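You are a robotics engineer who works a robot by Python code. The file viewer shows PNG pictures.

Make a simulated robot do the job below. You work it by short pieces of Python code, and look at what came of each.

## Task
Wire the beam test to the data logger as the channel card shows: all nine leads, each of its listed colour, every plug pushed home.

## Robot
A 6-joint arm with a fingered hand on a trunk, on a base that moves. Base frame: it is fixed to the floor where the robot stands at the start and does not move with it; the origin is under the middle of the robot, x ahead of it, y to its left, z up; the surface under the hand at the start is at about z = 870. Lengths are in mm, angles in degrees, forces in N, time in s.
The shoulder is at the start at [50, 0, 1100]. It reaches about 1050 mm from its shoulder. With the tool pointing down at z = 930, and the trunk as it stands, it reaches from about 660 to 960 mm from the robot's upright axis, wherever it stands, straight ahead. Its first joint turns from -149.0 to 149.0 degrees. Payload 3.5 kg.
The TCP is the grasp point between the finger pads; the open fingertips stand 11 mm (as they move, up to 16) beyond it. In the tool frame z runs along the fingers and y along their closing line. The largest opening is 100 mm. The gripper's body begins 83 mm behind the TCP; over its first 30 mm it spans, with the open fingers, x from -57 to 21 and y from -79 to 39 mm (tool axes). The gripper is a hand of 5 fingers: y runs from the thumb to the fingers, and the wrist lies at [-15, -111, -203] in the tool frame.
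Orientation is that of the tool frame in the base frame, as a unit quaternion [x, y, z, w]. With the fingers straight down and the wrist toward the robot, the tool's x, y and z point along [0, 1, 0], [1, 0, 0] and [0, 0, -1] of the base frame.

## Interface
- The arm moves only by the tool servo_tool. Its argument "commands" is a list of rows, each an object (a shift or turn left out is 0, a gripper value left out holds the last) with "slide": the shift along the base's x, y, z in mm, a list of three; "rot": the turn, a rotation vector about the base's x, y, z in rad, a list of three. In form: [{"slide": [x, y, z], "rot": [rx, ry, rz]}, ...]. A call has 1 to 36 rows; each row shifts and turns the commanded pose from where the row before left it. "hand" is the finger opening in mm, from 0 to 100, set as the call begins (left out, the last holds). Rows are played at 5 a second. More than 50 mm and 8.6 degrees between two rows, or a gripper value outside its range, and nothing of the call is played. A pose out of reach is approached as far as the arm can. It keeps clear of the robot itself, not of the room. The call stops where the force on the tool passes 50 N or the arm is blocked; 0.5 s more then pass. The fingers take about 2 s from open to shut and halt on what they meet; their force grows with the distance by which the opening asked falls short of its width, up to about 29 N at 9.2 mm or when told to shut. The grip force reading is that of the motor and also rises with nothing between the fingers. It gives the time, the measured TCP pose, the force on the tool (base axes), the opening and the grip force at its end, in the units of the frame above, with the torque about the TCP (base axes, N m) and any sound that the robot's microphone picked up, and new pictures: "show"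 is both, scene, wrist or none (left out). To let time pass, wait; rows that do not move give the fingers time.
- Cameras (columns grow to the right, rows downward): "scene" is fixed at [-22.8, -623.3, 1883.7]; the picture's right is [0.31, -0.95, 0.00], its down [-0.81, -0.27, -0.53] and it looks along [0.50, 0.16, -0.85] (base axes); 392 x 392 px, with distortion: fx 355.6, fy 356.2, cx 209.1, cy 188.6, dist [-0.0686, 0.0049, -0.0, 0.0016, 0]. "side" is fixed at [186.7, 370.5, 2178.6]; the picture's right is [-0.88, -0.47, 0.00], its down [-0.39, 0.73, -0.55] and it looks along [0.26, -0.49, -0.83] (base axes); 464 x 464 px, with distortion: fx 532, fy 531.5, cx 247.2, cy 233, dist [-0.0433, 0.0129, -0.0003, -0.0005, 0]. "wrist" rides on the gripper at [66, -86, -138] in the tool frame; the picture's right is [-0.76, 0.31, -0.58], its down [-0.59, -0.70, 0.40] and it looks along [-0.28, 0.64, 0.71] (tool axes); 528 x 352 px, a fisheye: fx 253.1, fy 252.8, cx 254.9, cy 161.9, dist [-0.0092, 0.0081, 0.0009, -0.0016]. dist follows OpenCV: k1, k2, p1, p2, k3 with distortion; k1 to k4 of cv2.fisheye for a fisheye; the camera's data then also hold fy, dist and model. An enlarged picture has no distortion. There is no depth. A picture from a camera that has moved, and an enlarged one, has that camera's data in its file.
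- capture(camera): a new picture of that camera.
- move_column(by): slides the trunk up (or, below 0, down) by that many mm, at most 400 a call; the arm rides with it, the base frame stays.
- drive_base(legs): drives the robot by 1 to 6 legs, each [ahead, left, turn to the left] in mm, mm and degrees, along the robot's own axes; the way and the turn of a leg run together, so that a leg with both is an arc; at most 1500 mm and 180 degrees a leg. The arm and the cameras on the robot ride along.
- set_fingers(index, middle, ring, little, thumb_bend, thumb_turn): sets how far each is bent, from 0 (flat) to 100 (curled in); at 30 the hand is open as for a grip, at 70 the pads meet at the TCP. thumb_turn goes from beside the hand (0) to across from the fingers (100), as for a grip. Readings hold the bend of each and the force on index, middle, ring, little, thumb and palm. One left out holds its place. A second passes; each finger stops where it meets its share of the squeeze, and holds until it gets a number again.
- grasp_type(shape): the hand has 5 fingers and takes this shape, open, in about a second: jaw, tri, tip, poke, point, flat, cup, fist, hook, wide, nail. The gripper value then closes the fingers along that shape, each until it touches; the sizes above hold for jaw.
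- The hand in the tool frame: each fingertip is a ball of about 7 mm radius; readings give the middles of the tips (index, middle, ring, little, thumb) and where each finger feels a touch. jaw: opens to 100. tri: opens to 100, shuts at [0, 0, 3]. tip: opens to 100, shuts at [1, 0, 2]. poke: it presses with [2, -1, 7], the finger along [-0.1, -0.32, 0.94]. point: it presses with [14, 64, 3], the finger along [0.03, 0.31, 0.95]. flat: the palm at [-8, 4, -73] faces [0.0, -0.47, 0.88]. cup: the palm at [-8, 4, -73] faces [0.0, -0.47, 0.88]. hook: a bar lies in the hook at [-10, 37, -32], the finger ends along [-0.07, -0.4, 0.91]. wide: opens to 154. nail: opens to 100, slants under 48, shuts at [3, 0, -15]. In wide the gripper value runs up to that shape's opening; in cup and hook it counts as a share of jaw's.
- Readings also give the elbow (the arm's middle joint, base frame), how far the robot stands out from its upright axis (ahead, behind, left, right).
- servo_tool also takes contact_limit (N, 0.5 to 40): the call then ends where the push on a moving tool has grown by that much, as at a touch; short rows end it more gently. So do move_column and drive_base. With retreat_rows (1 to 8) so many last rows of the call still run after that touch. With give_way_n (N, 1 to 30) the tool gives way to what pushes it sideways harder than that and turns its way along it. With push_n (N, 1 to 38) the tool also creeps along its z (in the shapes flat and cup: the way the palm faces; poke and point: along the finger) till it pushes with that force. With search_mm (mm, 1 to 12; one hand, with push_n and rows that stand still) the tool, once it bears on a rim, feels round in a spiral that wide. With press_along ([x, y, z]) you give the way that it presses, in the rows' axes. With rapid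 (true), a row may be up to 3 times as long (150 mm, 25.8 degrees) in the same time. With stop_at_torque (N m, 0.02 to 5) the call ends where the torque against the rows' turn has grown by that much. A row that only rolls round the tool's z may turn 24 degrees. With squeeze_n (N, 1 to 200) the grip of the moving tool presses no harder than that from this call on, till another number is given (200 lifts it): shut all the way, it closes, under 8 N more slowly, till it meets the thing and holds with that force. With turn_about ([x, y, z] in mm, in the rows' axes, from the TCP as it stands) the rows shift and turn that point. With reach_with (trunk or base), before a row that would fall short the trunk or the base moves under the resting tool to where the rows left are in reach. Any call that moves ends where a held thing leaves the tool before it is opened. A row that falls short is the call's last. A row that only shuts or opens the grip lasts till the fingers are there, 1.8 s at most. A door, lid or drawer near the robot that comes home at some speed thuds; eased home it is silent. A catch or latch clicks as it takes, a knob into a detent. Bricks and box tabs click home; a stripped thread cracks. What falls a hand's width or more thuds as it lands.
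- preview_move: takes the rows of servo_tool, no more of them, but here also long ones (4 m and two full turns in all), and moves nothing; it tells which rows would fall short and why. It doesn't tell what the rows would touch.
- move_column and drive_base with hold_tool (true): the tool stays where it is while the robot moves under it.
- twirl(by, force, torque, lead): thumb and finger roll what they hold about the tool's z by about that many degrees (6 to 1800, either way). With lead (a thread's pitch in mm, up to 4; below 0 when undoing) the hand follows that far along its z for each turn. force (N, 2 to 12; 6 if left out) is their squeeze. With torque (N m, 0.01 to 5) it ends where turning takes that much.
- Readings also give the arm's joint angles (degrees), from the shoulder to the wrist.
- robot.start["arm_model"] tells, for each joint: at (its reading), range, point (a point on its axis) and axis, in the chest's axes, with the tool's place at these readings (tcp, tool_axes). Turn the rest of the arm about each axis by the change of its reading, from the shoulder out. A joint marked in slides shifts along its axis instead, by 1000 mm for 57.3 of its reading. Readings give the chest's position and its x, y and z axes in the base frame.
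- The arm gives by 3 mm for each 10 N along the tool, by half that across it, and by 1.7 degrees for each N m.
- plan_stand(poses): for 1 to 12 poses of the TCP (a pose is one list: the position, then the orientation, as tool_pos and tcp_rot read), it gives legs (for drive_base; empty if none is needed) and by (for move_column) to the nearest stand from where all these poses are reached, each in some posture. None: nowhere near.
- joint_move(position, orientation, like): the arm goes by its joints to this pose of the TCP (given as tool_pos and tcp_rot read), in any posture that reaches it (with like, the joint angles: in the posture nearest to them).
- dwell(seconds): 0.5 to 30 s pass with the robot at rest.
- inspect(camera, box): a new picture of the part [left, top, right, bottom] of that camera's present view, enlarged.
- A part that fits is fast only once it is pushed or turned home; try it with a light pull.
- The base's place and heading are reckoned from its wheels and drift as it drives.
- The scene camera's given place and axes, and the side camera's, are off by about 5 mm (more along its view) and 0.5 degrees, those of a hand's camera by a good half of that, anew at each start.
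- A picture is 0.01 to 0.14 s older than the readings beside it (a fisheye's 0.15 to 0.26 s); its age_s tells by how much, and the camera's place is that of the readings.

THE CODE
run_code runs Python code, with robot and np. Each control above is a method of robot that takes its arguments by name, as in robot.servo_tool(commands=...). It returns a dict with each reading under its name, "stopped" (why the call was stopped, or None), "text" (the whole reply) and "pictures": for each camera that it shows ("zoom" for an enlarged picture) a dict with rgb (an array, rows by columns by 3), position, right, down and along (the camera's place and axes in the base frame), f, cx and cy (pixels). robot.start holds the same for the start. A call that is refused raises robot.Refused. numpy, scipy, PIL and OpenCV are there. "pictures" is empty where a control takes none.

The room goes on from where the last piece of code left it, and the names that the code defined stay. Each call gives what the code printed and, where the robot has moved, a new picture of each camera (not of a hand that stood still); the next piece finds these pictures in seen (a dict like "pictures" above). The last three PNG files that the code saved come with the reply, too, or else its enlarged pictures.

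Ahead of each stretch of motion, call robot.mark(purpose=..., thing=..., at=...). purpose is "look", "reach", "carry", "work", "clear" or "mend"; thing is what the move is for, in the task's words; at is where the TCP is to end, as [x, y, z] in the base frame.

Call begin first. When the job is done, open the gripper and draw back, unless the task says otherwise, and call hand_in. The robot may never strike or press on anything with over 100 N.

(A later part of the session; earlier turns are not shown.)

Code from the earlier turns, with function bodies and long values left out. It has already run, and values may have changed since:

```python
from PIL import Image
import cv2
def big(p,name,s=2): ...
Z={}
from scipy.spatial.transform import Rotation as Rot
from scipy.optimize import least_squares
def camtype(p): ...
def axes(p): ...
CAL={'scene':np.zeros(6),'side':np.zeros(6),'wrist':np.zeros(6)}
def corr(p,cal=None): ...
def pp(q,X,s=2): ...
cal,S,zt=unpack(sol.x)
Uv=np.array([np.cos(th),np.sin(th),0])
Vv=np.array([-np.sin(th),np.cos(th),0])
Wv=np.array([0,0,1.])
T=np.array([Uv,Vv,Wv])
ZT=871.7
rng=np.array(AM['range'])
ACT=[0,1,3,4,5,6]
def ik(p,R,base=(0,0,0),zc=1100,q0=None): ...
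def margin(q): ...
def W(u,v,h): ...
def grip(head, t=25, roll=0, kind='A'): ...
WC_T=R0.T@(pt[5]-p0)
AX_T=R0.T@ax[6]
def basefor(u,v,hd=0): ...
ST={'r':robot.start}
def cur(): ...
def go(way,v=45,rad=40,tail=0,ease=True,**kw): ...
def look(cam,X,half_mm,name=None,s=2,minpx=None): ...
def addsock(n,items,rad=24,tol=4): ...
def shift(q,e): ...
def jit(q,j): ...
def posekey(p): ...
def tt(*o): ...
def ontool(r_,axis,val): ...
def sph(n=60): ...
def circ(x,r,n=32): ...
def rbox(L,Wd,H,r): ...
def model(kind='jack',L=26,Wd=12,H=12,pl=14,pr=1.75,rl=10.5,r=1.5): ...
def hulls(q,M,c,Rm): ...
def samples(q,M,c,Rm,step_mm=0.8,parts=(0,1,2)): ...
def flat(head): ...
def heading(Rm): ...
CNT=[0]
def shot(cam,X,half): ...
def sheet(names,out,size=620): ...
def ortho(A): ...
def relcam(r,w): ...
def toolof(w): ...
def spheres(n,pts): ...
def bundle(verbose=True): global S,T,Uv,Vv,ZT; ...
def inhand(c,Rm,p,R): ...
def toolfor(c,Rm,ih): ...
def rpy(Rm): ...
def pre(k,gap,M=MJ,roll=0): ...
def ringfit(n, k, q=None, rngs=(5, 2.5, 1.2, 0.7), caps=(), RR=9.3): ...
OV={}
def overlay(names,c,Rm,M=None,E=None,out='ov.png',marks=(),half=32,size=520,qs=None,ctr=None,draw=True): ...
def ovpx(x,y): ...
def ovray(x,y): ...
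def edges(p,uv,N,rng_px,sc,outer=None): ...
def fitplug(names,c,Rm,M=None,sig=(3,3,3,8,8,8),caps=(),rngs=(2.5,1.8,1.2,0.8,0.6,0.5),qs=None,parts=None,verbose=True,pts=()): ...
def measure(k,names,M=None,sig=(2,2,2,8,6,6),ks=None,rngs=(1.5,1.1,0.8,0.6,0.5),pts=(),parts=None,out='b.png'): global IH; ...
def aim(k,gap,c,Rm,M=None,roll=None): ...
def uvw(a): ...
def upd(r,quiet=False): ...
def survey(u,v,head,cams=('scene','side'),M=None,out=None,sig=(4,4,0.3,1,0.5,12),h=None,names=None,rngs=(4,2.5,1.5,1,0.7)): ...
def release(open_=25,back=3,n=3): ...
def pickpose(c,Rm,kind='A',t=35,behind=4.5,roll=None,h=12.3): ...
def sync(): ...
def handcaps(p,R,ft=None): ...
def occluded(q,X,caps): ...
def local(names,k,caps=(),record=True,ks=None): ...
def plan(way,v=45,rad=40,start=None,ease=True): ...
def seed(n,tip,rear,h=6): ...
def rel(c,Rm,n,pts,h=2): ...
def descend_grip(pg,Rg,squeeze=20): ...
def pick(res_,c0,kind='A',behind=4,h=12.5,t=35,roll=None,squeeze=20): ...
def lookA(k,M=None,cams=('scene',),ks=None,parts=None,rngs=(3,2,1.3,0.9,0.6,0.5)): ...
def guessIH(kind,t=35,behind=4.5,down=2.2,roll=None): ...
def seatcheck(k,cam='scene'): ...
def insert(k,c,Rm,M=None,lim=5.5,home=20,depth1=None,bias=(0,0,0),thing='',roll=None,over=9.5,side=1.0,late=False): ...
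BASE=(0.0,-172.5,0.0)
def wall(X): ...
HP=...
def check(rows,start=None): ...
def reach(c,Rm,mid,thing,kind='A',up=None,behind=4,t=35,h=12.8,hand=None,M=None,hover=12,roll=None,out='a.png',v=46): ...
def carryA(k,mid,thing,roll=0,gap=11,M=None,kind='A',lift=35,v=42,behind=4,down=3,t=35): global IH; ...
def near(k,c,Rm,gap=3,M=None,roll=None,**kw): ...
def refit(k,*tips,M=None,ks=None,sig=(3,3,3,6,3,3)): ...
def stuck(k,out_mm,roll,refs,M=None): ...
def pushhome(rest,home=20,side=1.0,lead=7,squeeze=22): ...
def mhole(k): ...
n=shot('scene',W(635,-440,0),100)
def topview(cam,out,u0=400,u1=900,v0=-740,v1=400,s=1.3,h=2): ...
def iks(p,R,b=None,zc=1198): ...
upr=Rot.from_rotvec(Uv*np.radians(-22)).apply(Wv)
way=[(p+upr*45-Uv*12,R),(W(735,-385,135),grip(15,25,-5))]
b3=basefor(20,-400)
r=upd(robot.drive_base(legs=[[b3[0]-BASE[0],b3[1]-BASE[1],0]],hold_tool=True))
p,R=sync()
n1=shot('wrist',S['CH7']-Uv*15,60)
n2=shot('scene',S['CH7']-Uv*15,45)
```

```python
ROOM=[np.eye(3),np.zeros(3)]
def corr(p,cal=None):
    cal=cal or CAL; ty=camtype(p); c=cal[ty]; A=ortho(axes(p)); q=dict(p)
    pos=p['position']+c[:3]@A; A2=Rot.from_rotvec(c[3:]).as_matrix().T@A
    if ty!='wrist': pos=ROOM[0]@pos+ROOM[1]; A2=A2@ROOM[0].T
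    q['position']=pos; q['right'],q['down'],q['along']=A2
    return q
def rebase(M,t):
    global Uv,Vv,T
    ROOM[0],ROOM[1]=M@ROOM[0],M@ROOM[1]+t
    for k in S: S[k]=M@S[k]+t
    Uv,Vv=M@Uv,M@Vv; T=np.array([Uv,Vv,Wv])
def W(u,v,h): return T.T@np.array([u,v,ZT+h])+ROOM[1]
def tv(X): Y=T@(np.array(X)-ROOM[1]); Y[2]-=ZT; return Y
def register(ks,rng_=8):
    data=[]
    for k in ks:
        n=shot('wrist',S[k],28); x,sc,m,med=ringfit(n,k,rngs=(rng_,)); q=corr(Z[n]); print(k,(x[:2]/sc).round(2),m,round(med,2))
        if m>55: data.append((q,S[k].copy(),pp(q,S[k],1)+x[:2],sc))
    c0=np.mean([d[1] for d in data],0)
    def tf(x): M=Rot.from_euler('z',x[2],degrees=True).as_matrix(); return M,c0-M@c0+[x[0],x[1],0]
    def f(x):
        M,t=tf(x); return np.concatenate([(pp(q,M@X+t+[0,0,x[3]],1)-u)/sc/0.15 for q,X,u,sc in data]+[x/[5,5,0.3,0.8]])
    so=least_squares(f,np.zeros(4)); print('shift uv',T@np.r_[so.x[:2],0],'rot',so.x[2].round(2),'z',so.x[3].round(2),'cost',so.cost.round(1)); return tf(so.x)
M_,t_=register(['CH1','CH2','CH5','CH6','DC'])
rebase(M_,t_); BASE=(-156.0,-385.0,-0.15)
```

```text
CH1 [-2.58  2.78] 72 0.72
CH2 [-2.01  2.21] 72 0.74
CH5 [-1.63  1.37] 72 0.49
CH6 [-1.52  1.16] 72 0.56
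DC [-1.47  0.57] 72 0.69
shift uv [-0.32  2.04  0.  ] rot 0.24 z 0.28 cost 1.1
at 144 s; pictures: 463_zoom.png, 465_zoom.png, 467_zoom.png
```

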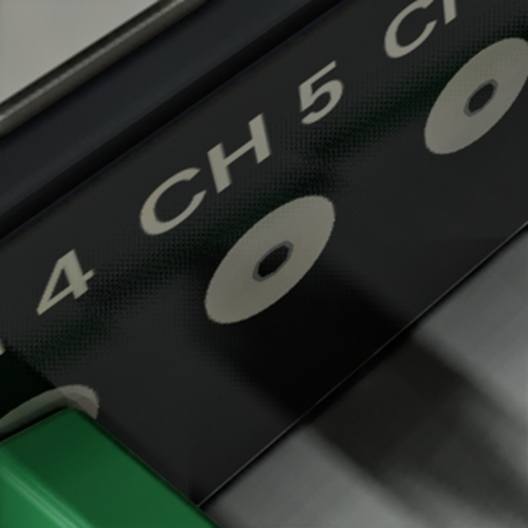

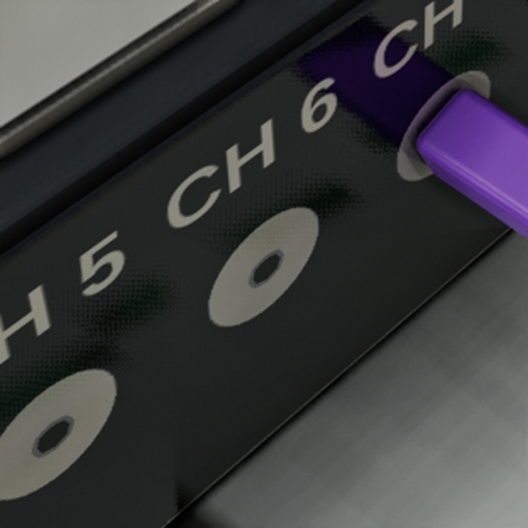

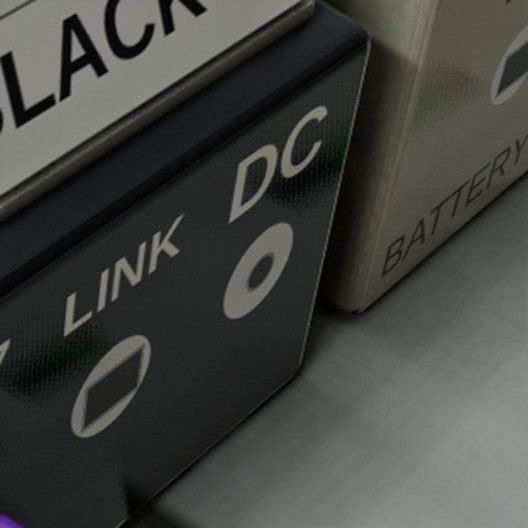

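```python
ML=model('link',L=26,Wd=14,H=17.5,pl=14,r=1.5)
for H_ in (16,17,18):
    M=model('link',L=26,Wd=14,H=H_,pl=14); print(H_); cR,RR_=survey(493,-252,-90,M=M,sig=(4,4,2,1,0.5,12),out=f'a{H_}.png')
```

```text
16
  fit [22, 166] med 0.25 dx [ 0.06 -0.06 -2.62] [-0.7  0.  -0.1]
plug [ 492.9 -252.1    5.4] [-90.1  -0.   -0.7]
17
  fit [20, 163] med 0.16 dx [-0.09 -0.14 -2.87] [ 0.3 -0.   0. ]
plug [ 492.9 -251.9    5.6] [-90.    0.    0.3]
18
  fit [20, 162] med 0.3 dx [-0.07 -0.27 -2.92] [1.3 0.  0. ]
plug [ 492.7 -251.9    6.1] [-90.   -0.    1.3]
at 144 s; pictures: a16.png, a17.png, a18.png
```

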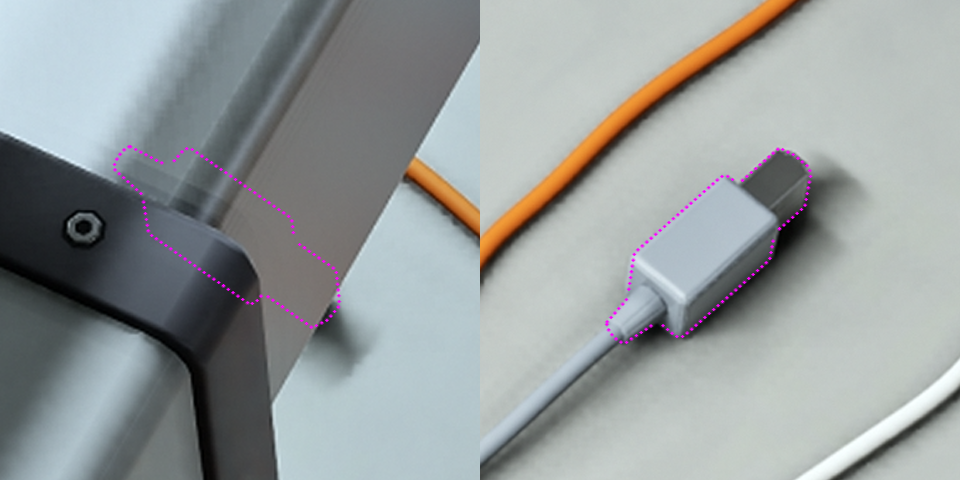

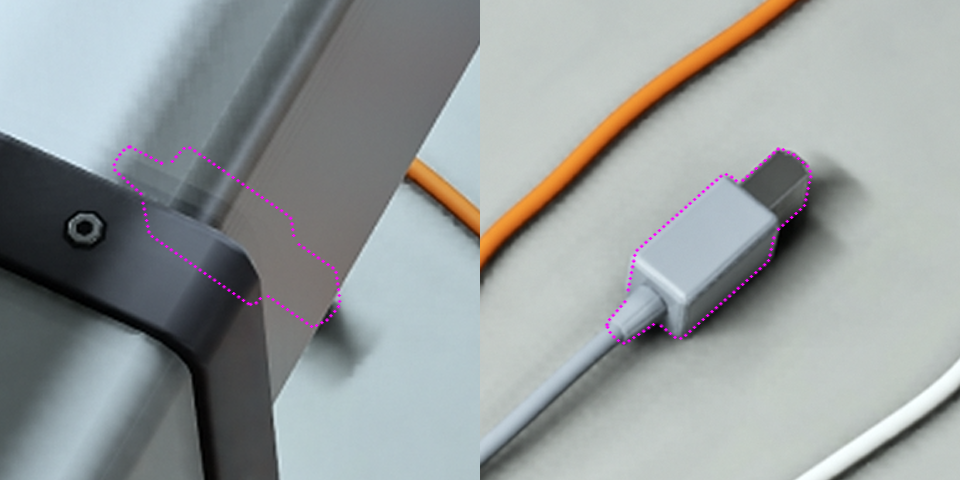

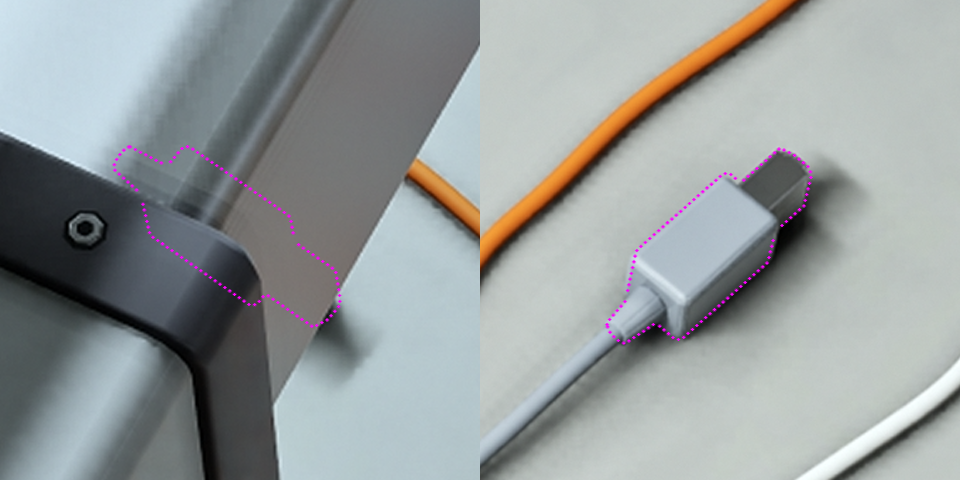

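```python
topview('side','a.png'); topview('scene','b.png')
print(rng.round(0).tolist(), ACT, HP)
```

```text
[[-147.0, 147.0], [38.0, 138.0], [0.0, 0.0], [0.0, 19.0], [-164.0, 164.0], [-115.0, 115.0], [-172.0, 172.0]] [0, 1, 3, 4, 5, 6] [([66, -86, -138], 20), ([10, 28, -78], 12), ([-45, 24, -72], 11), ([-45, 11, -49], 9), ([5, 32, -35], 9), ([0, -30, -85], 24), ([-15, -60, -135], 42)]
at 144 s; pictures: a.png, b.png
```

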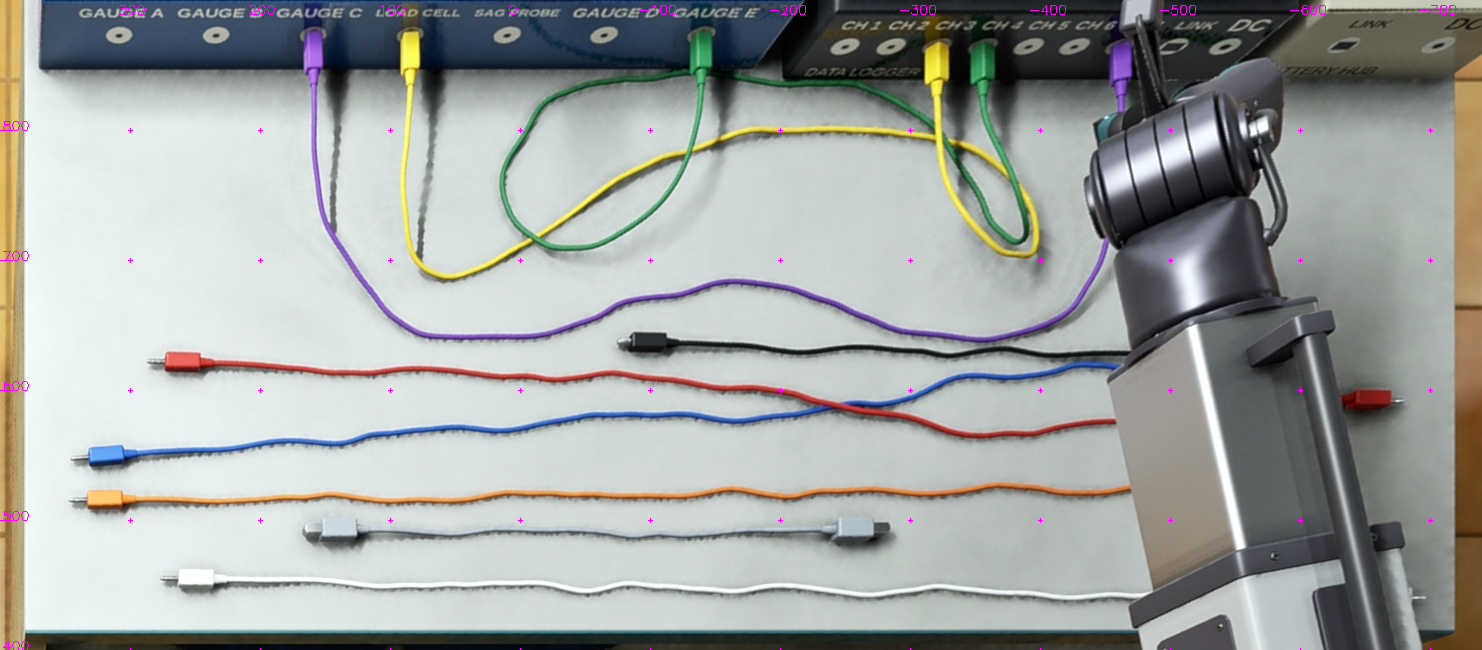

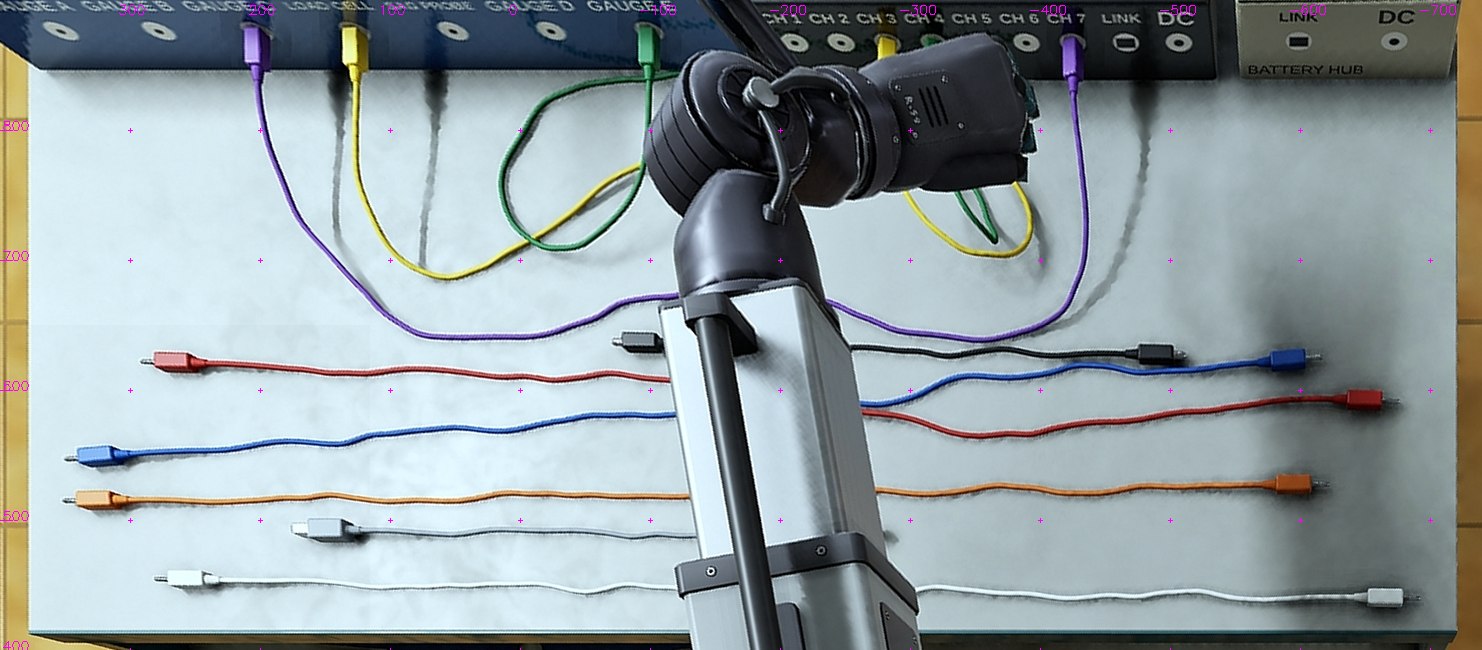

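```python
n1=shot('side',W(493,-255,8),38); n2=shot('side',W(495,143,8),38); n3=shot('scene',W(495,143,8),38)
sheet([n1,n2,n3],'a.png',520)
n4=shot('wrist',S['LINK'],22); n5=shot('scene',S['HLINK'],28); n6=shot('side',S['HLINK'],28)
sheet([n4,n5,n6],'b.png',520)
print(list(S.keys())); print(BASE, tv(np.array([BASE[0]+50.5,BASE[1],1198])))
```

```text
['A', 'B', 'C', 'LOAD', 'SAG', 'D', 'E', 'CH1', 'CH2', 'CH3', 'CH4', 'CH5', 'CH6', 'CH7', 'LINK', 'DC', 'HLINK', 'HDC', 'greenLtip', 'yellowLtip', 'purpleLtip', 'redLtip', 'blueLtip', 'orangeLtip', 'whiteLtip', 'greenRtip', 'yellowRtip', 'purpleRtip', 'blueRtip', 'redRtip', 'orangeRtip', 'whiteRtip', 'blackLtip', 'rigFRbot', 'rigFRtop', 'rigFLbot', 'logFRbot', 'rigFLtop', 'cardTL', 'cardTR', 'cardBL', 'cardBR', 'hubTL', 'hubTR', 'hubBR', 'tabFR']
(-156.0, -385.0, -0.15) [  19.17 -397.35  328.  ]
at 144 s; pictures: a.png, b.png
```

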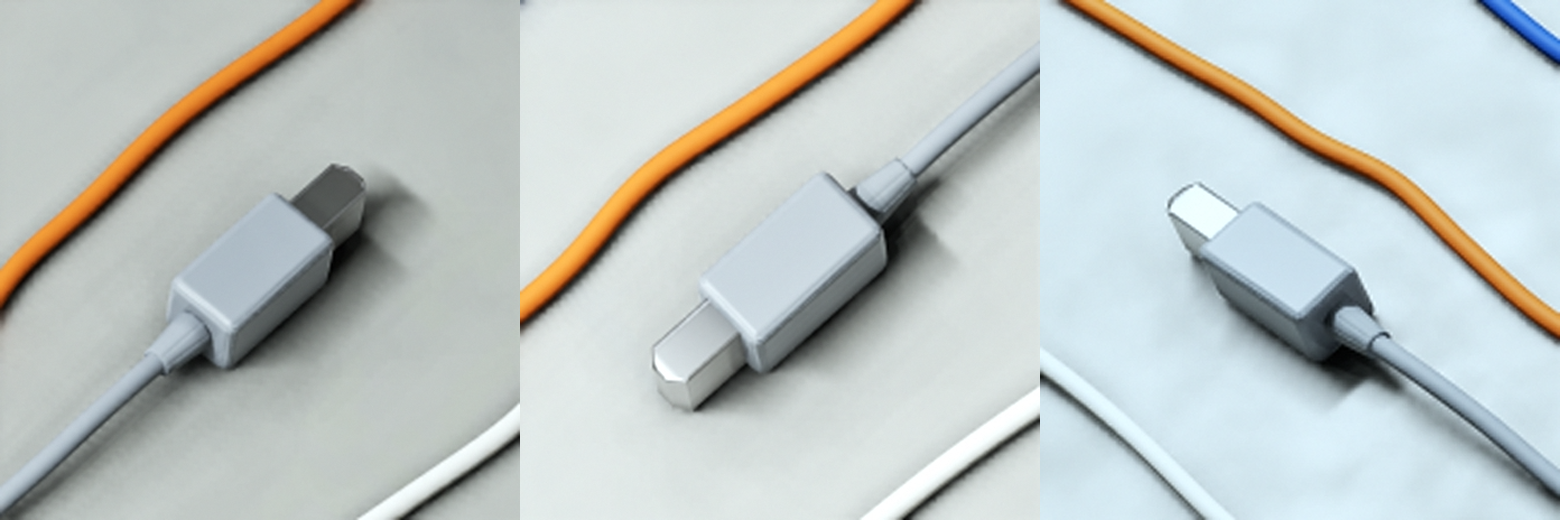

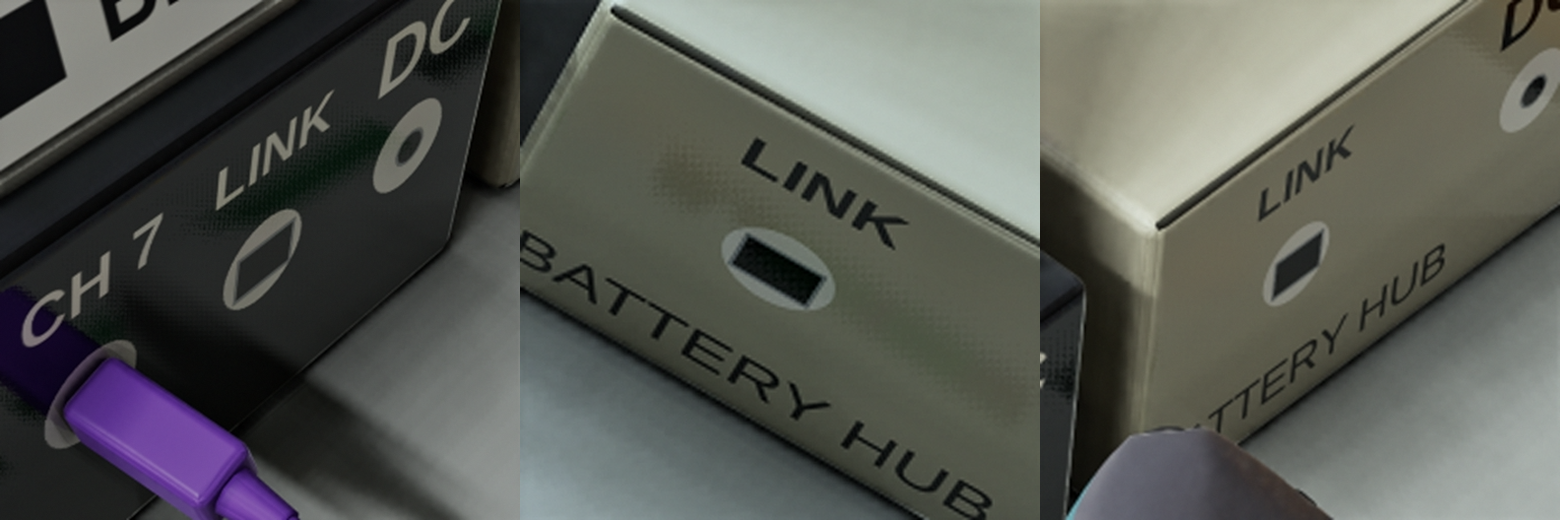

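```python
ML=model('link',L=26,Wd=14,H=16.5,pl=14)
cG,RG=survey(493,-254,-90,cams=('side',),M=ML,out='a.png')
for t in (40,43,45,48):
    pg,Rg=pickpose(cG,RG,'B',t=t,behind=3,roll=5,h=14)
    print(t,'pick',iks(pg,Rg), iks(pg,Rg,zc=1100))
for t in (43,45):
  for roll in (-85,):
    R=grip(0,t,roll,'B'); 
    for du in (-45,-15):
        p=S['HLINK']+Uv*du
        print(t,roll,du,iks(p,R))
        print([round(wall(p+R@np.array(x,float))-r_,1) for x,r_ in HP])
print(WC_T,AX_T)
```

```text
fit [170] med 0.15 dx [-3.47 -1.01 -0.02] [-0.1 -0.   0. ]
plug [ 492.  -250.5    8.2] [-90.    0.   -0.1]
40 pick [([-20.0, 70.0, -1.0, -61.0, -68.0, 49.0], -2.5), ([-20.0, 70.0, -1.0, 119.0, 68.0, -131.0], -2.4)] [([-20.0, 82.0, -2.0, -57.0, -74.0, 39.0], -7.2), ([-20.0, 82.0, -2.0, 123.0, 74.0, -141.0], -7.2)]
43 pick [([-21.0, 70.0, -0.0, -62.0, -70.0, 49.0], -0.9), ([-21.0, 70.0, -0.0, 118.0, 70.0, -131.0], -0.9)] [([-21.0, 81.0, -2.0, -59.0, -76.0, 38.0], -5.9), ([-21.0, 81.0, -2.0, 121.0, 76.0, -142.0], -5.9)]
45 pick [([-22.0, 69.0, 0.0, -63.0, -72.0, 49.0], 0.1), ([-22.0, 69.0, 0.0, 117.0, 72.0, -131.0], 0.1)] [([-22.0, 81.0, -1.0, -60.0, -77.0, 38.0], -5.0), ([-22.0, 81.0, -1.0, 120.0, 77.0, -142.0], -5.0)]
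48 pick [([-22.0, 69.0, 0.0, -65.0, -74.0, 48.0], 1.7), ([-22.0, 69.0, 0.0, 115.0, 74.0, -132.0], 1.7)] [([-22.0, 80.0, -1.0, -63.0, -79.0, 38.0], -3.6), ([-22.0, 80.0, -1.0, 117.0, 79.0, -142.0], -3.6)]
43 -85 -45 [([22.0, 76.0, 11.0, -45.0, -44.0, -112.0], 28.5), ([22.0, 76.0, 11.0, 135.0, 44.0, 68.0], 28.5)]
[np.float64(116.1), np.float64(10.1), np.float64(17.9), np.float64(31.4), np.float64(6.6), np.float64(56.9), np.float64(72.8)]
43 -85 -15 [([22.0, 77.0, 13.0, -44.0, -44.0, -112.0], 22.7), ([22.0, 77.0, 13.0, 136.0, 44.0, 68.0], 22.7)]
[np.float64(116.1), np.float64(10.1), np.float64(17.9), np.float64(6.5), np.float64(6.6), np.float64(48.9), np.float64(66.4)]
45 -85 -45 [([23.0, 76.0, 11.0, -43.0, -42.0, -114.0], 29.5), ([23.0, 76.0, 11.0, 137.0, 42.0, 66.0], 27.5)]
[np.float64(115.7), np.float64(9.9), np.float64(17.9), np.float64(31.4), np.float64(6.5), np.float64(56.7), np.float64(72.6)]
45 -85 -15 [([22.0, 77.0, 12.0, -43.0, -43.0, -114.0], 23.7), ([22.0, 77.0, 12.0, 137.0, 43.0, 66.0], 23.6)]
[np.float64(115.7), np.float64(9.9), np.float64(17.9), np.float64(8.8), np.float64(6.5), np.float64(51.1), np.float64(69.9)]
[ -15.05 -111.2  -202.96] [-0.   0.6  0.8]
at 144 s; pictures: a.png
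```

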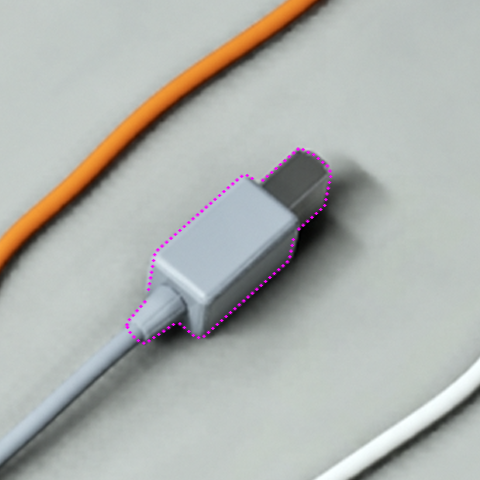

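```python
pg,Rg=pickpose(cG,RG,'B',t=47,behind=3.5,roll=3,h=13)
print(iks(pg,Rg))
p,R=cur()
way=[(p-Uv*20,R),(pg+[0,0,57],Rg),(pg+[0,0,14],Rg),(pg,Rg)]
rows=plan(way,46,50); check(rows)
pv=robot.preview_move(commands=rows); print(pv['text'][:600])
```

```text
[([-22.0, 69.0, 0.0, -63.0, -73.0, 46.0], 1.7), ([-22.0, 69.0, 0.0, 117.0, 73.0, -134.0], 1.7)]
   check margin (-0.8, 14, [-20.0, 76.0, -0.0, -61.0, -75.0, 40.0]) clear (25.9, 18, 4)
would fall short: row 14 (row 14: joint 3 at its end (1 is at the shoulder); short by 7.0 mm and 4.0 degrees; another posture of the arm reaches the last pose; with reach_with the robot looks for a place from which the rows are in reach)
fingertips at the last pose, as now bent (base frame): [[408.0, -394.0, 881.0], [383.0, -364.0, 911.0], [376.0, -367.0, 927.0], [377.0, -367.0, 939.0], [371.0, -382.0, 879.0]]
at 144 s; pictures: scene, wrist, side
```

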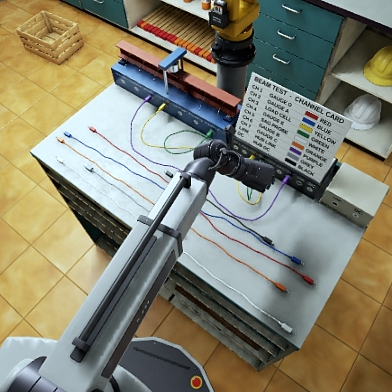

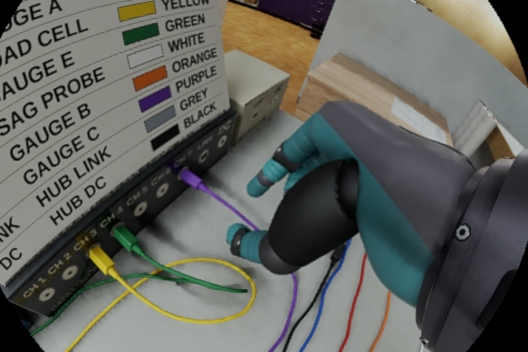

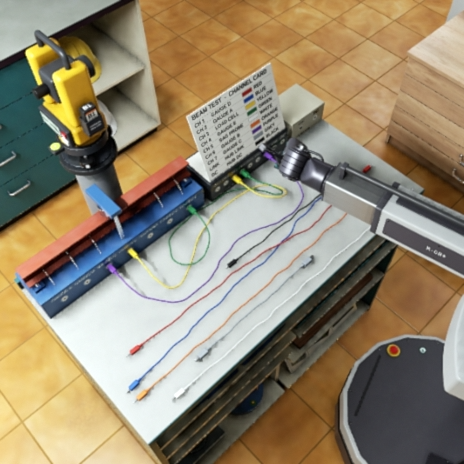

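```python
def trace(rows,start=None,q=None,every=2):
    p,R=start or cur(); q=np.array(ST['r']['joint angles'],float) if q is None else q
    for i,w in enumerate(rows):
        p=p+w['slide']; R=Rot.from_rotvec(w.get('rot',[0,0,0])).as_matrix()@R
        q,e=ik(p,R,BASE,ST['r']['chest position'][2],q)
        if i%every==0 or i==len(rows)-1: print(i,tv(p).round(),q[ACT].round(1).tolist(),round(float(margin(q)),1))
    return q
pg,Rg=pickpose(cG,RG,'B',t=48,behind=3.5,roll=1,h=13)
p,R=cur()
way=[(p-Uv*20,R),(pg+Uv*45+Vv*5+[0,0,60],Rg),(pg+[0,0,22],Rg),(pg,Rg)]
rows=plan(way,46,50); check(rows); q1=trace(rows)
print(robot.preview_move(commands=rows)['text'][:300])
way2=[(pg+[0,0,22]+Uv*3,Rg),(W(590,-280,180),grip(-80,48,-15,'B')),(W(660,-390,385),grip(-62,48,-65,'B')),(W(705,-490,400),grip(-55,48,-85,'B'))]
rows2=plan(way2,40,60,start=(pg,Rg)); q2=trace(rows2,(pg,Rg),q1)
way3=[(W(735,-600,300),grip(-50,48,-85,'B')),(W(735,-640,150),grip(-20,48,-85,'B')),(W(775,-597,55),grip(0,48,-85,'B')),(W(800,-597,46),grip(0,48,-85,'B'))]
rows3=plan(way3,40,60,start=way2[-1]); q3=trace(rows3,way2[-1],q2)
```

```text
check margin (1.9, 17, [-22.0, 71.0, 1.0, -61.0, -75.0, 42.0]) clear (24.3, 19, 4)
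0 [ 724. -384.  136.] [6.8, 87.6, 6.1, -44.3, -65.4, 104.2] 21.2
2 [ 696. -368.  129.] [4.6, 86.9, 4.9, -46.0, -66.6, 100.4] 17.2
4 [ 675. -352.  122.] [1.9, 86.1, 4.5, -48.8, -68.1, 88.8] 15.6
6 [ 648. -330.  113.] [-1.7, 84.8, 3.8, -51.7, -69.8, 78.1] 13.2
8 [ 621. -308.  103.] [-5.6, 83.3, 3.2, -54.4, -71.4, 67.6] 11.2
10 [ 593. -286.   93.] [-9.7, 81.6, 2.7, -56.8, -72.9, 57.1] 9.4
12 [ 567. -265.   84.] [-13.9, 79.8, 2.3, -58.7, -74.2, 46.6] 8.0
14 [ 548. -253.   76.] [-16.9, 78.0, 2.0, -60.2, -74.3, 35.1] 7.1
16 [ 499. -245.   40.] [-21.1, 73.0, 0.6, -61.0, -75.4, 40.5] 2.2
18 [ 491. -245.   16.] [-21.7, 70.1, 0.7, -61.5, -74.4, 43.3] 2.5
19 [ 491. -245.   13.] [-21.7, 69.8, 0.8, -61.6, -74.2, 43.7] 2.7
every row is in reach
fingertips at the last pose, as now bent (base frame): [[408.0, -394.0, 881.0], [385.0, -364.0, 911.0], [378.0, -366.0, 928.0], [379.0, -367.0, 940.0], [371.0, -382.0, 880.0]]
0 [ 493. -245.   22.] [-21.6, 70.8, 0.6, -61.4, -74.7, 42.6] 2.2
2 [ 516. -253.   68.] [-18.5, 77.1, 0.6, -58.1, -74.5, 31.6] 2.2
4 [ 557. -268.  129.] [-13.3, 85.9, 1.7, -51.2, -75.0, 13.0] 5.9
6 [ 591. -288.  190.] [-8.6, 93.6, 3.4, -44.7, -78.3, -4.1] 11.7
8 [ 610. -311.  237.] [-5.1, 98.7, 5.6, -40.4, -86.1, -21.4] 19.7
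10 [ 627. -338.  288.] [-2.0, 102.8, 8.1, -38.6, -94.4, -37.3] 20.6
12 [ 644. -365.  338.] [0.7, 105.9, 10.7, -39.2, -102.3, -52.3] 12.7
14 [ 660. -393.  372.] [2.9, 107.0, 12.8, -41.9, -108.3, -66.1] 6.7
16 [ 687. -449.  394.] [6.9, 106.4, 14.5, -47.6, -109.4, -80.1] 5.6
18 [ 701. -482.  399.] [9.0, 105.4, 15.3, -51.1, -109.0, -87.4] 6.0
20 [ 705. -490.  400.] [9.6, 105.1, 15.5, -52.1, -108.8, -89.3] 6.2
0 [ 707. -497.  394.] [10.1, 104.7, 15.4, -51.9, -107.9, -89.4] 7.1
2 [ 717. -534.  360.] [13.0, 102.1, 14.9, -51.0, -102.8, -90.2] 12.2
4 [ 730. -585.  308.] [17.0, 98.1, 14.6, -50.1, -95.3, -91.2] 15.5
6 [ 735. -613.  249.] [19.3, 93.7, 12.4, -48.6, -82.6, -96.3] 23.0
8 [ 736. -629.  187.] [21.6, 88.4, 10.0, -46.7, -68.0, -102.7] 31.3
10 [ 747. -626.  125.] [23.2, 82.8, 8.8, -44.5, -53.8, -109.5] 30.6
12 [ 769. -605.   73.] [23.7, 78.0, 8.7, -41.4, -42.0, -117.2] 30.4
14 [ 791. -597.   49.] [23.3, 76.2, 9.9, -41.5, -39.3, -117.8] 31.9
16 [ 800. -597.   46.] [23.2, 76.1, 10.4, -41.6, -39.3, -117.6] 29.9
at 144 s; pictures: scene, wrist, side
```

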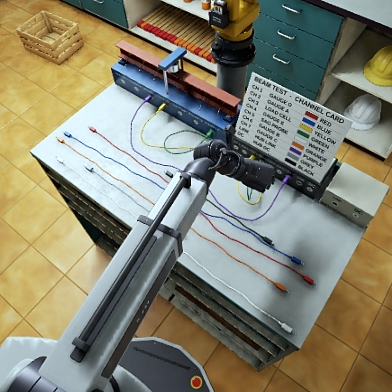

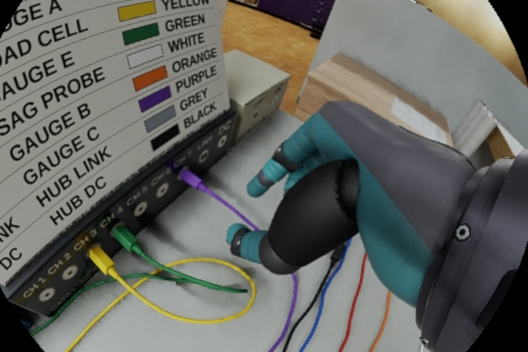

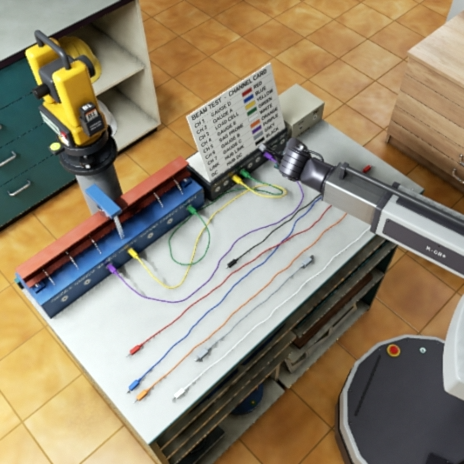

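```python
pg,Rg=pickpose(cG,RG,'B',t=48,behind=3.5,roll=1,h=13)
p,R=cur()
way=[(p-Uv*20,R),(pg+Uv*40+Vv*5+[0,0,62],Rg),(pg+Uv*4+[0,0,30],Rg),(pg+[0,0,15],Rg)]
m,cl=check(plan(way,46,50))
robot.mark(purpose='reach',thing='grey lead, right plug',at=pg.tolist())
r=go(way,v=46,rad=50,tail=1,hand=27); sync()
n1=shot('wrist',cG,50)
resG=survey(*tv(cG)[:2],-90,names=[n1],out='a.png',rngs=(3,2,1.2,0.8,0.6),M=ML)
print(ST['r']['fingertips'])
```

```text
check margin (1.6, 16, [-21.0, 73.0, 0.0, -61.0, -75.0, 41.0]) clear (39.3, 18, 4)
t 149.1 stop  uvh [ 492.3 -246.6   26. ] F [-0.2 -0.2  0.3] open 29.2 grip 0.1 ff [0.0, 0.1, 0.0, 0.0, 0.0, 0.0] q [-21.0, 71.0, 0.0, -61.0, -75.0, 42.0] chest 1197.5
   err [ 1.1 -1.1 -2. ] [-0.03  0.07  0.14]
   cam-read [-2.1  0.3  1.2]
  fit [102] med 0.49 dx [0.23 0.43 0.18] [ 0.2 -0.6  0.6]
plug [ 492.4 -250.8    8.4] [-89.4   0.6   0.2]
[[1.4, 20.6, 3.8], [-9.1, -12.1, -32.5], [-23.6, -16.7, -40.7], [-33.0, -16.5, -49.5], [-0.4, -21.5, 2.9]]
at 149 s; pictures: scene, wrist, side, a.png
```

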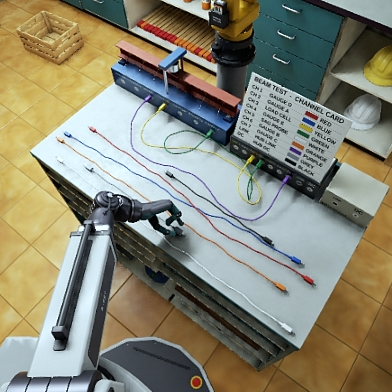

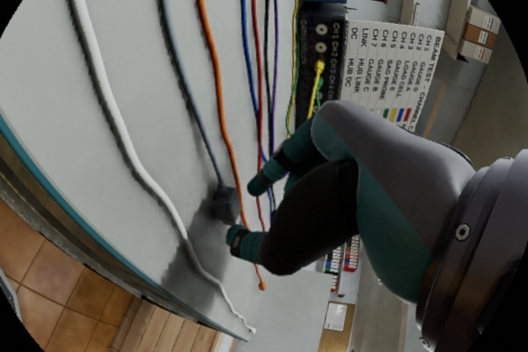

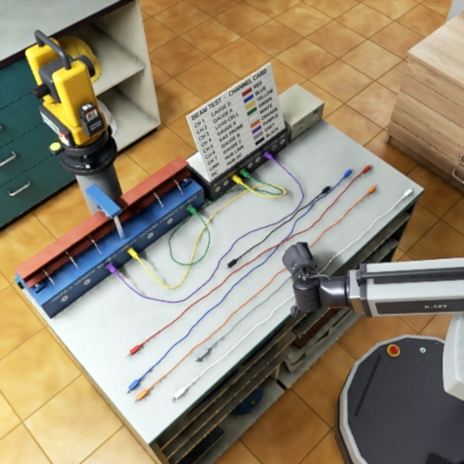

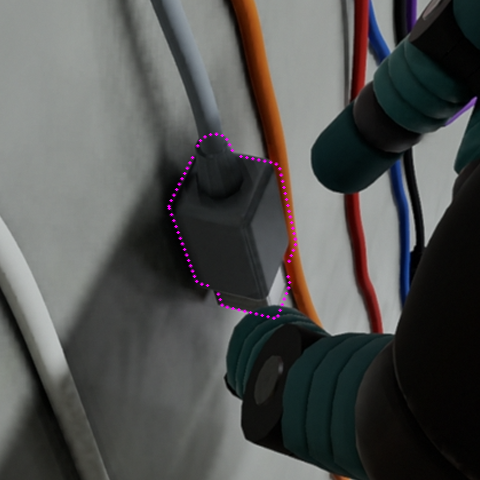

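```python
nW=shot('wrist',cG,30); im=Z[nW]['rgb'].astype(float); im=np.clip((im/255)**0.6*330,0,255).astype(np.uint8)
print(im.shape); Image.fromarray(cv2.resize(im,(900,900),interpolation=cv2.INTER_CUBIC)).save('b.png'); print(nW,OV['names'],CNT)
```

```text
(528, 528, 3)
wr126 ['wr125'] [126]
at 149 s; pictures: b.png
```

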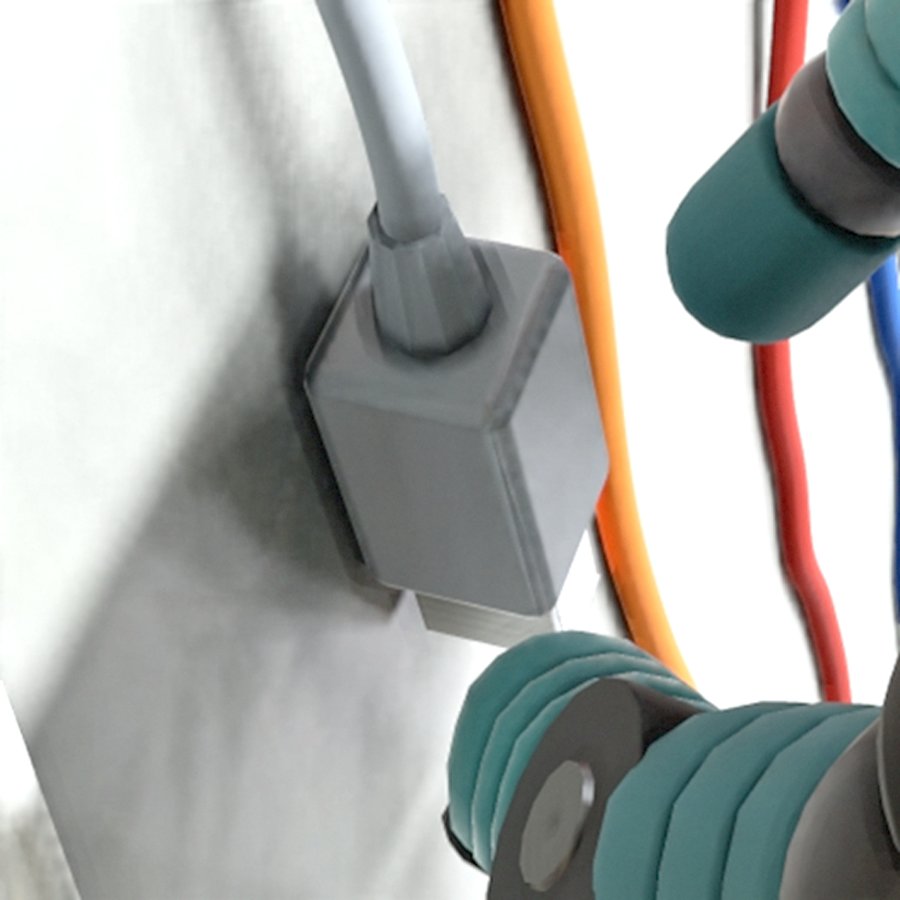

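```python
q=corr(Z[nW]); k=528/900
# plug frame: x pin, y left (far side), z up
pts={(-1,-1,-1):(305,384),(-1,-1,1):(497,429),(-1,1,1):(562,257),(1,1,1):(609,468),(1,-1,1):(547,611),(1,-1,-1):(378,582)}
def f(x):
    c=W(x[0],x[1],x[2]); Rm=flat(x[3]); d=np.array(x[4:7])/2-0.45
    e=[(pp(q,c+Rm@(d*np.array(s)),1)-(np.array(u)+.5)*k+.5)/1.5 for s,u in pts.items()]
    return np.r_[np.concatenate(e),(x[2]-x[6]/2)/0.4,(x[0]-492)/1.5,(x[1]+250.5)/1.5,(x[3]+90)/1]
so=least_squares(f,[492,-250.5,8,-90,26,14,16]); print(so.x.round(2),so.fun.round(1))
c=W(*so.x[:3]); Rm=flat(so.x[3])
for H in (15,15.5,16):
    M_=model('link',L=26,Wd=13.5,H=H,pl=14,r=1.2)
    c2,R2,_=fitplug([nW],c,Rm,M=M_,sig=(1,1,1,1,1,2),rngs=(0.8,0.6,0.5),caps=handcaps(*cur()))
    print(H,tv(c2).round(1),rpy(R2))
overlay([nW],c,Rm,model('link',L=so.x[4],Wd=so.x[5],H=so.x[6],pl=14,r=1.2),out='a.png',size=800,half=25)
```

```text
[ 492.92 -252.06    7.61  -88.94   26.67   14.51   14.54] [ 0.2 -0.2 -0.8 -1.8  0.5  1.8 -0.5 -1.8  0.5  3.1 -0.4 -1.3  0.9  0.6 -1.   1.1]
  fit [106] med 0.31 dx [-1.82 -0.87  0.5 ] [ 0.7  0.5 -0.4]
15 [ 492.  -250.3    8.1] [-89.3  -0.5   0.7]
  fit [114] med 0.14 dx [-0.16  0.03 -0.11] [-0.2  0.3 -0.5]
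15.5 [ 492.9 -251.9    7.5] [-89.5  -0.3  -0.2]
  fit [115] med 0.3 dx [ 1.57  1.04 -0.79] [-1.2  0.2 -0.9]
16 [ 494.  -253.6    6.8] [-89.8  -0.2  -1.2]
at 149 s; pictures: a.png
```

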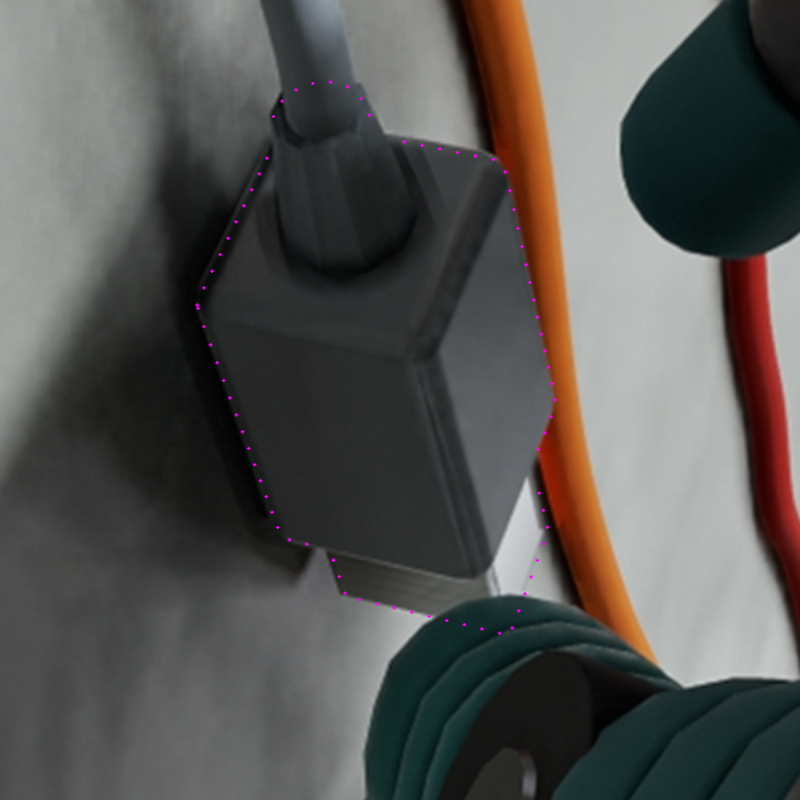

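```python
sn=[n for n in Z if n.startswith('si')][-1]; print(sn)
def score(names,c,Rm,M,caps):
    out=[]
    for n in names:
        q=corr(Z[n]); X,N,I,sc=samples(q,M,c,Rm,step_mm=0.4,parts=(0,1,2)); Xw=c+X@Rm.T; uv=pp(q,Xw,1)
        t,ok=edges(Z[n],uv,N,max(0.7*sc,1.5),sc,outer=(I==1)&(sc>3)); ok&=~occluded(q,Xw,caps)
        out.append([round(float(np.mean(np.minimum(np.abs(t[ok&(I==i)])/sc,0.4))),3) for i in (0,1)])
    return out
caps=handcaps(*cur())
for L_ in (26,27):
  for Wd in (13,14):
    for H in (15,16):
        M_=model('link',L=L_,Wd=Wd,H=H,pl=14,r=1.3)
        c2,R2,_=fitplug([nW],c,Rm,M=M_,sig=(3,3,3,1,1,2),rngs=(0.9,0.7,0.5,0.4),caps=caps,verbose=False)
        c3,R3,_=fitplug([sn],W(492,-250.5,H/2),RG,M=M_,sig=(3,3,0.3,1,1,2),rngs=(1.2,0.9,0.7),verbose=False)
        print(L_,Wd,H,tv(c2).round(1),rpy(R2),score([nW],c2,R2,M_,caps),tv(c3).round(1),score([sn],c3,R3,M_,()))
```

```text
si124
26 13 15 [ 489.8 -246.5    9.6] [-88.2  -1.2  -0.2] [[0.112, 0.161]] [ 492.5 -250.7    7.5] [[0.244, 0.174]]
26 13 16 [ 493.2 -252.8    7.3] [-89.1  -0.6   0.3] [[0.087, 0.069]] [ 492.1 -250.6    8. ] [[0.248, 0.236]]
26 14 15 [ 491.8 -249.5    8.3] [-89.6  -0.2  -0.6] [[0.078, 0.12]] [ 492.2 -251.1    7.5] [[0.138, 0.204]]
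26 14 16 [ 495.5 -255.3    5.8] [-91.6   1.   -0.4] [[0.105, 0.112]] [ 492.1 -250.7    8. ] [[0.102, 0.168]]
27 13 15 [ 489.9 -246.8    9.5] [-87.6  -1.6  -0.1] [[0.143, 0.124]] [ 492.1 -250.9    7.5] [[0.314, 0.202]]
27 13 16 [ 493.1 -252.8    7.3] [-88.4  -1.   -0.5] [[0.107, 0.088]] [ 491.9 -250.6    8. ] [[0.227, 0.193]]
27 14 15 [ 492.  -250.     8.2] [-88.8  -0.7  -0.5] [[0.077, 0.114]] [ 492.2 -251.     7.5] [[0.135, 0.198]]
27 14 16 [ 495.5 -255.5    5.8] [-90.8   0.5  -0.2] [[0.117, 0.118]] [ 492.  -250.9    8. ] [[0.114, 0.178]]
at 149 s; pictures: none, as the robot has not moved
```

```python
ML=model('link',L=26,Wd=14,H=15.3,pl=14,r=1.4)
cG=W(492.2,-250.6,7.7); RG=flat(-89.7)
ok=pick((cG,RG),cG,'B',behind=3.5,h=12.5,t=48,roll=1,squeeze=20); print(ok)
sync(); n1=shot('wrist',cG,45)
cH,RH,_=fitplug([n1],cG,RG,M=ML,sig=(1.5,1.5,1,4,3,4),rngs=(1.5,1,0.7,0.5),caps=handcaps(*cur()))
print(tv(cH),rpy(RH),inhand(cH,RH,*cur())[0], guessIH('B',t=48,behind=3.5,down=2,roll=1)[0]); overlay([n1],cH,RH,ML,out='a.png',size=700,half=35)
```

```text
t 150.2 stop  uvh [ 493.  -247.3   12.7] F [-0.3  0.  -0.1] open 29.2 grip 0.1 ff [0.0, 0.0, 0.0, 0.1, 0.0, 0.0] q [-21.0, 70.0, 1.0, -62.0, -74.0, 43.0] chest 1197.5
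   err [ 1.6 -1.8 -0.4] [-0.15 -0.1  -0.08]
t 151.9 stop  uvh [ 493.  -247.3   12.9] F [-0.9  0.2  0. ] open 8.3 grip 19.7 ff [19.5, 0.0, 0.0, 0.0, 19.5, 0.0] q [-21.0, 70.0, 1.0, -62.0, -74.0, 43.0] chest 1197.4
[[1.2, 9.7, 2.9], None, None, None, [0.8, -5.6, 2.8]] [1.0, 13.8, 2.8] [0.4, -9.7, 1.9]
True
   cam-read [0.8 1.4 1.2]
  fit [39] med 0.23 dx [-0.28  1.71  0.76] [-2.6  0.3  1.2]
[ 493.91 -250.31    8.46] [-88.5  -0.3  -2.6] [1.29 0.02 6.96] [-0.16  2.02  6.29]
at 152 s; pictures: scene, wrist, side, a.png
```

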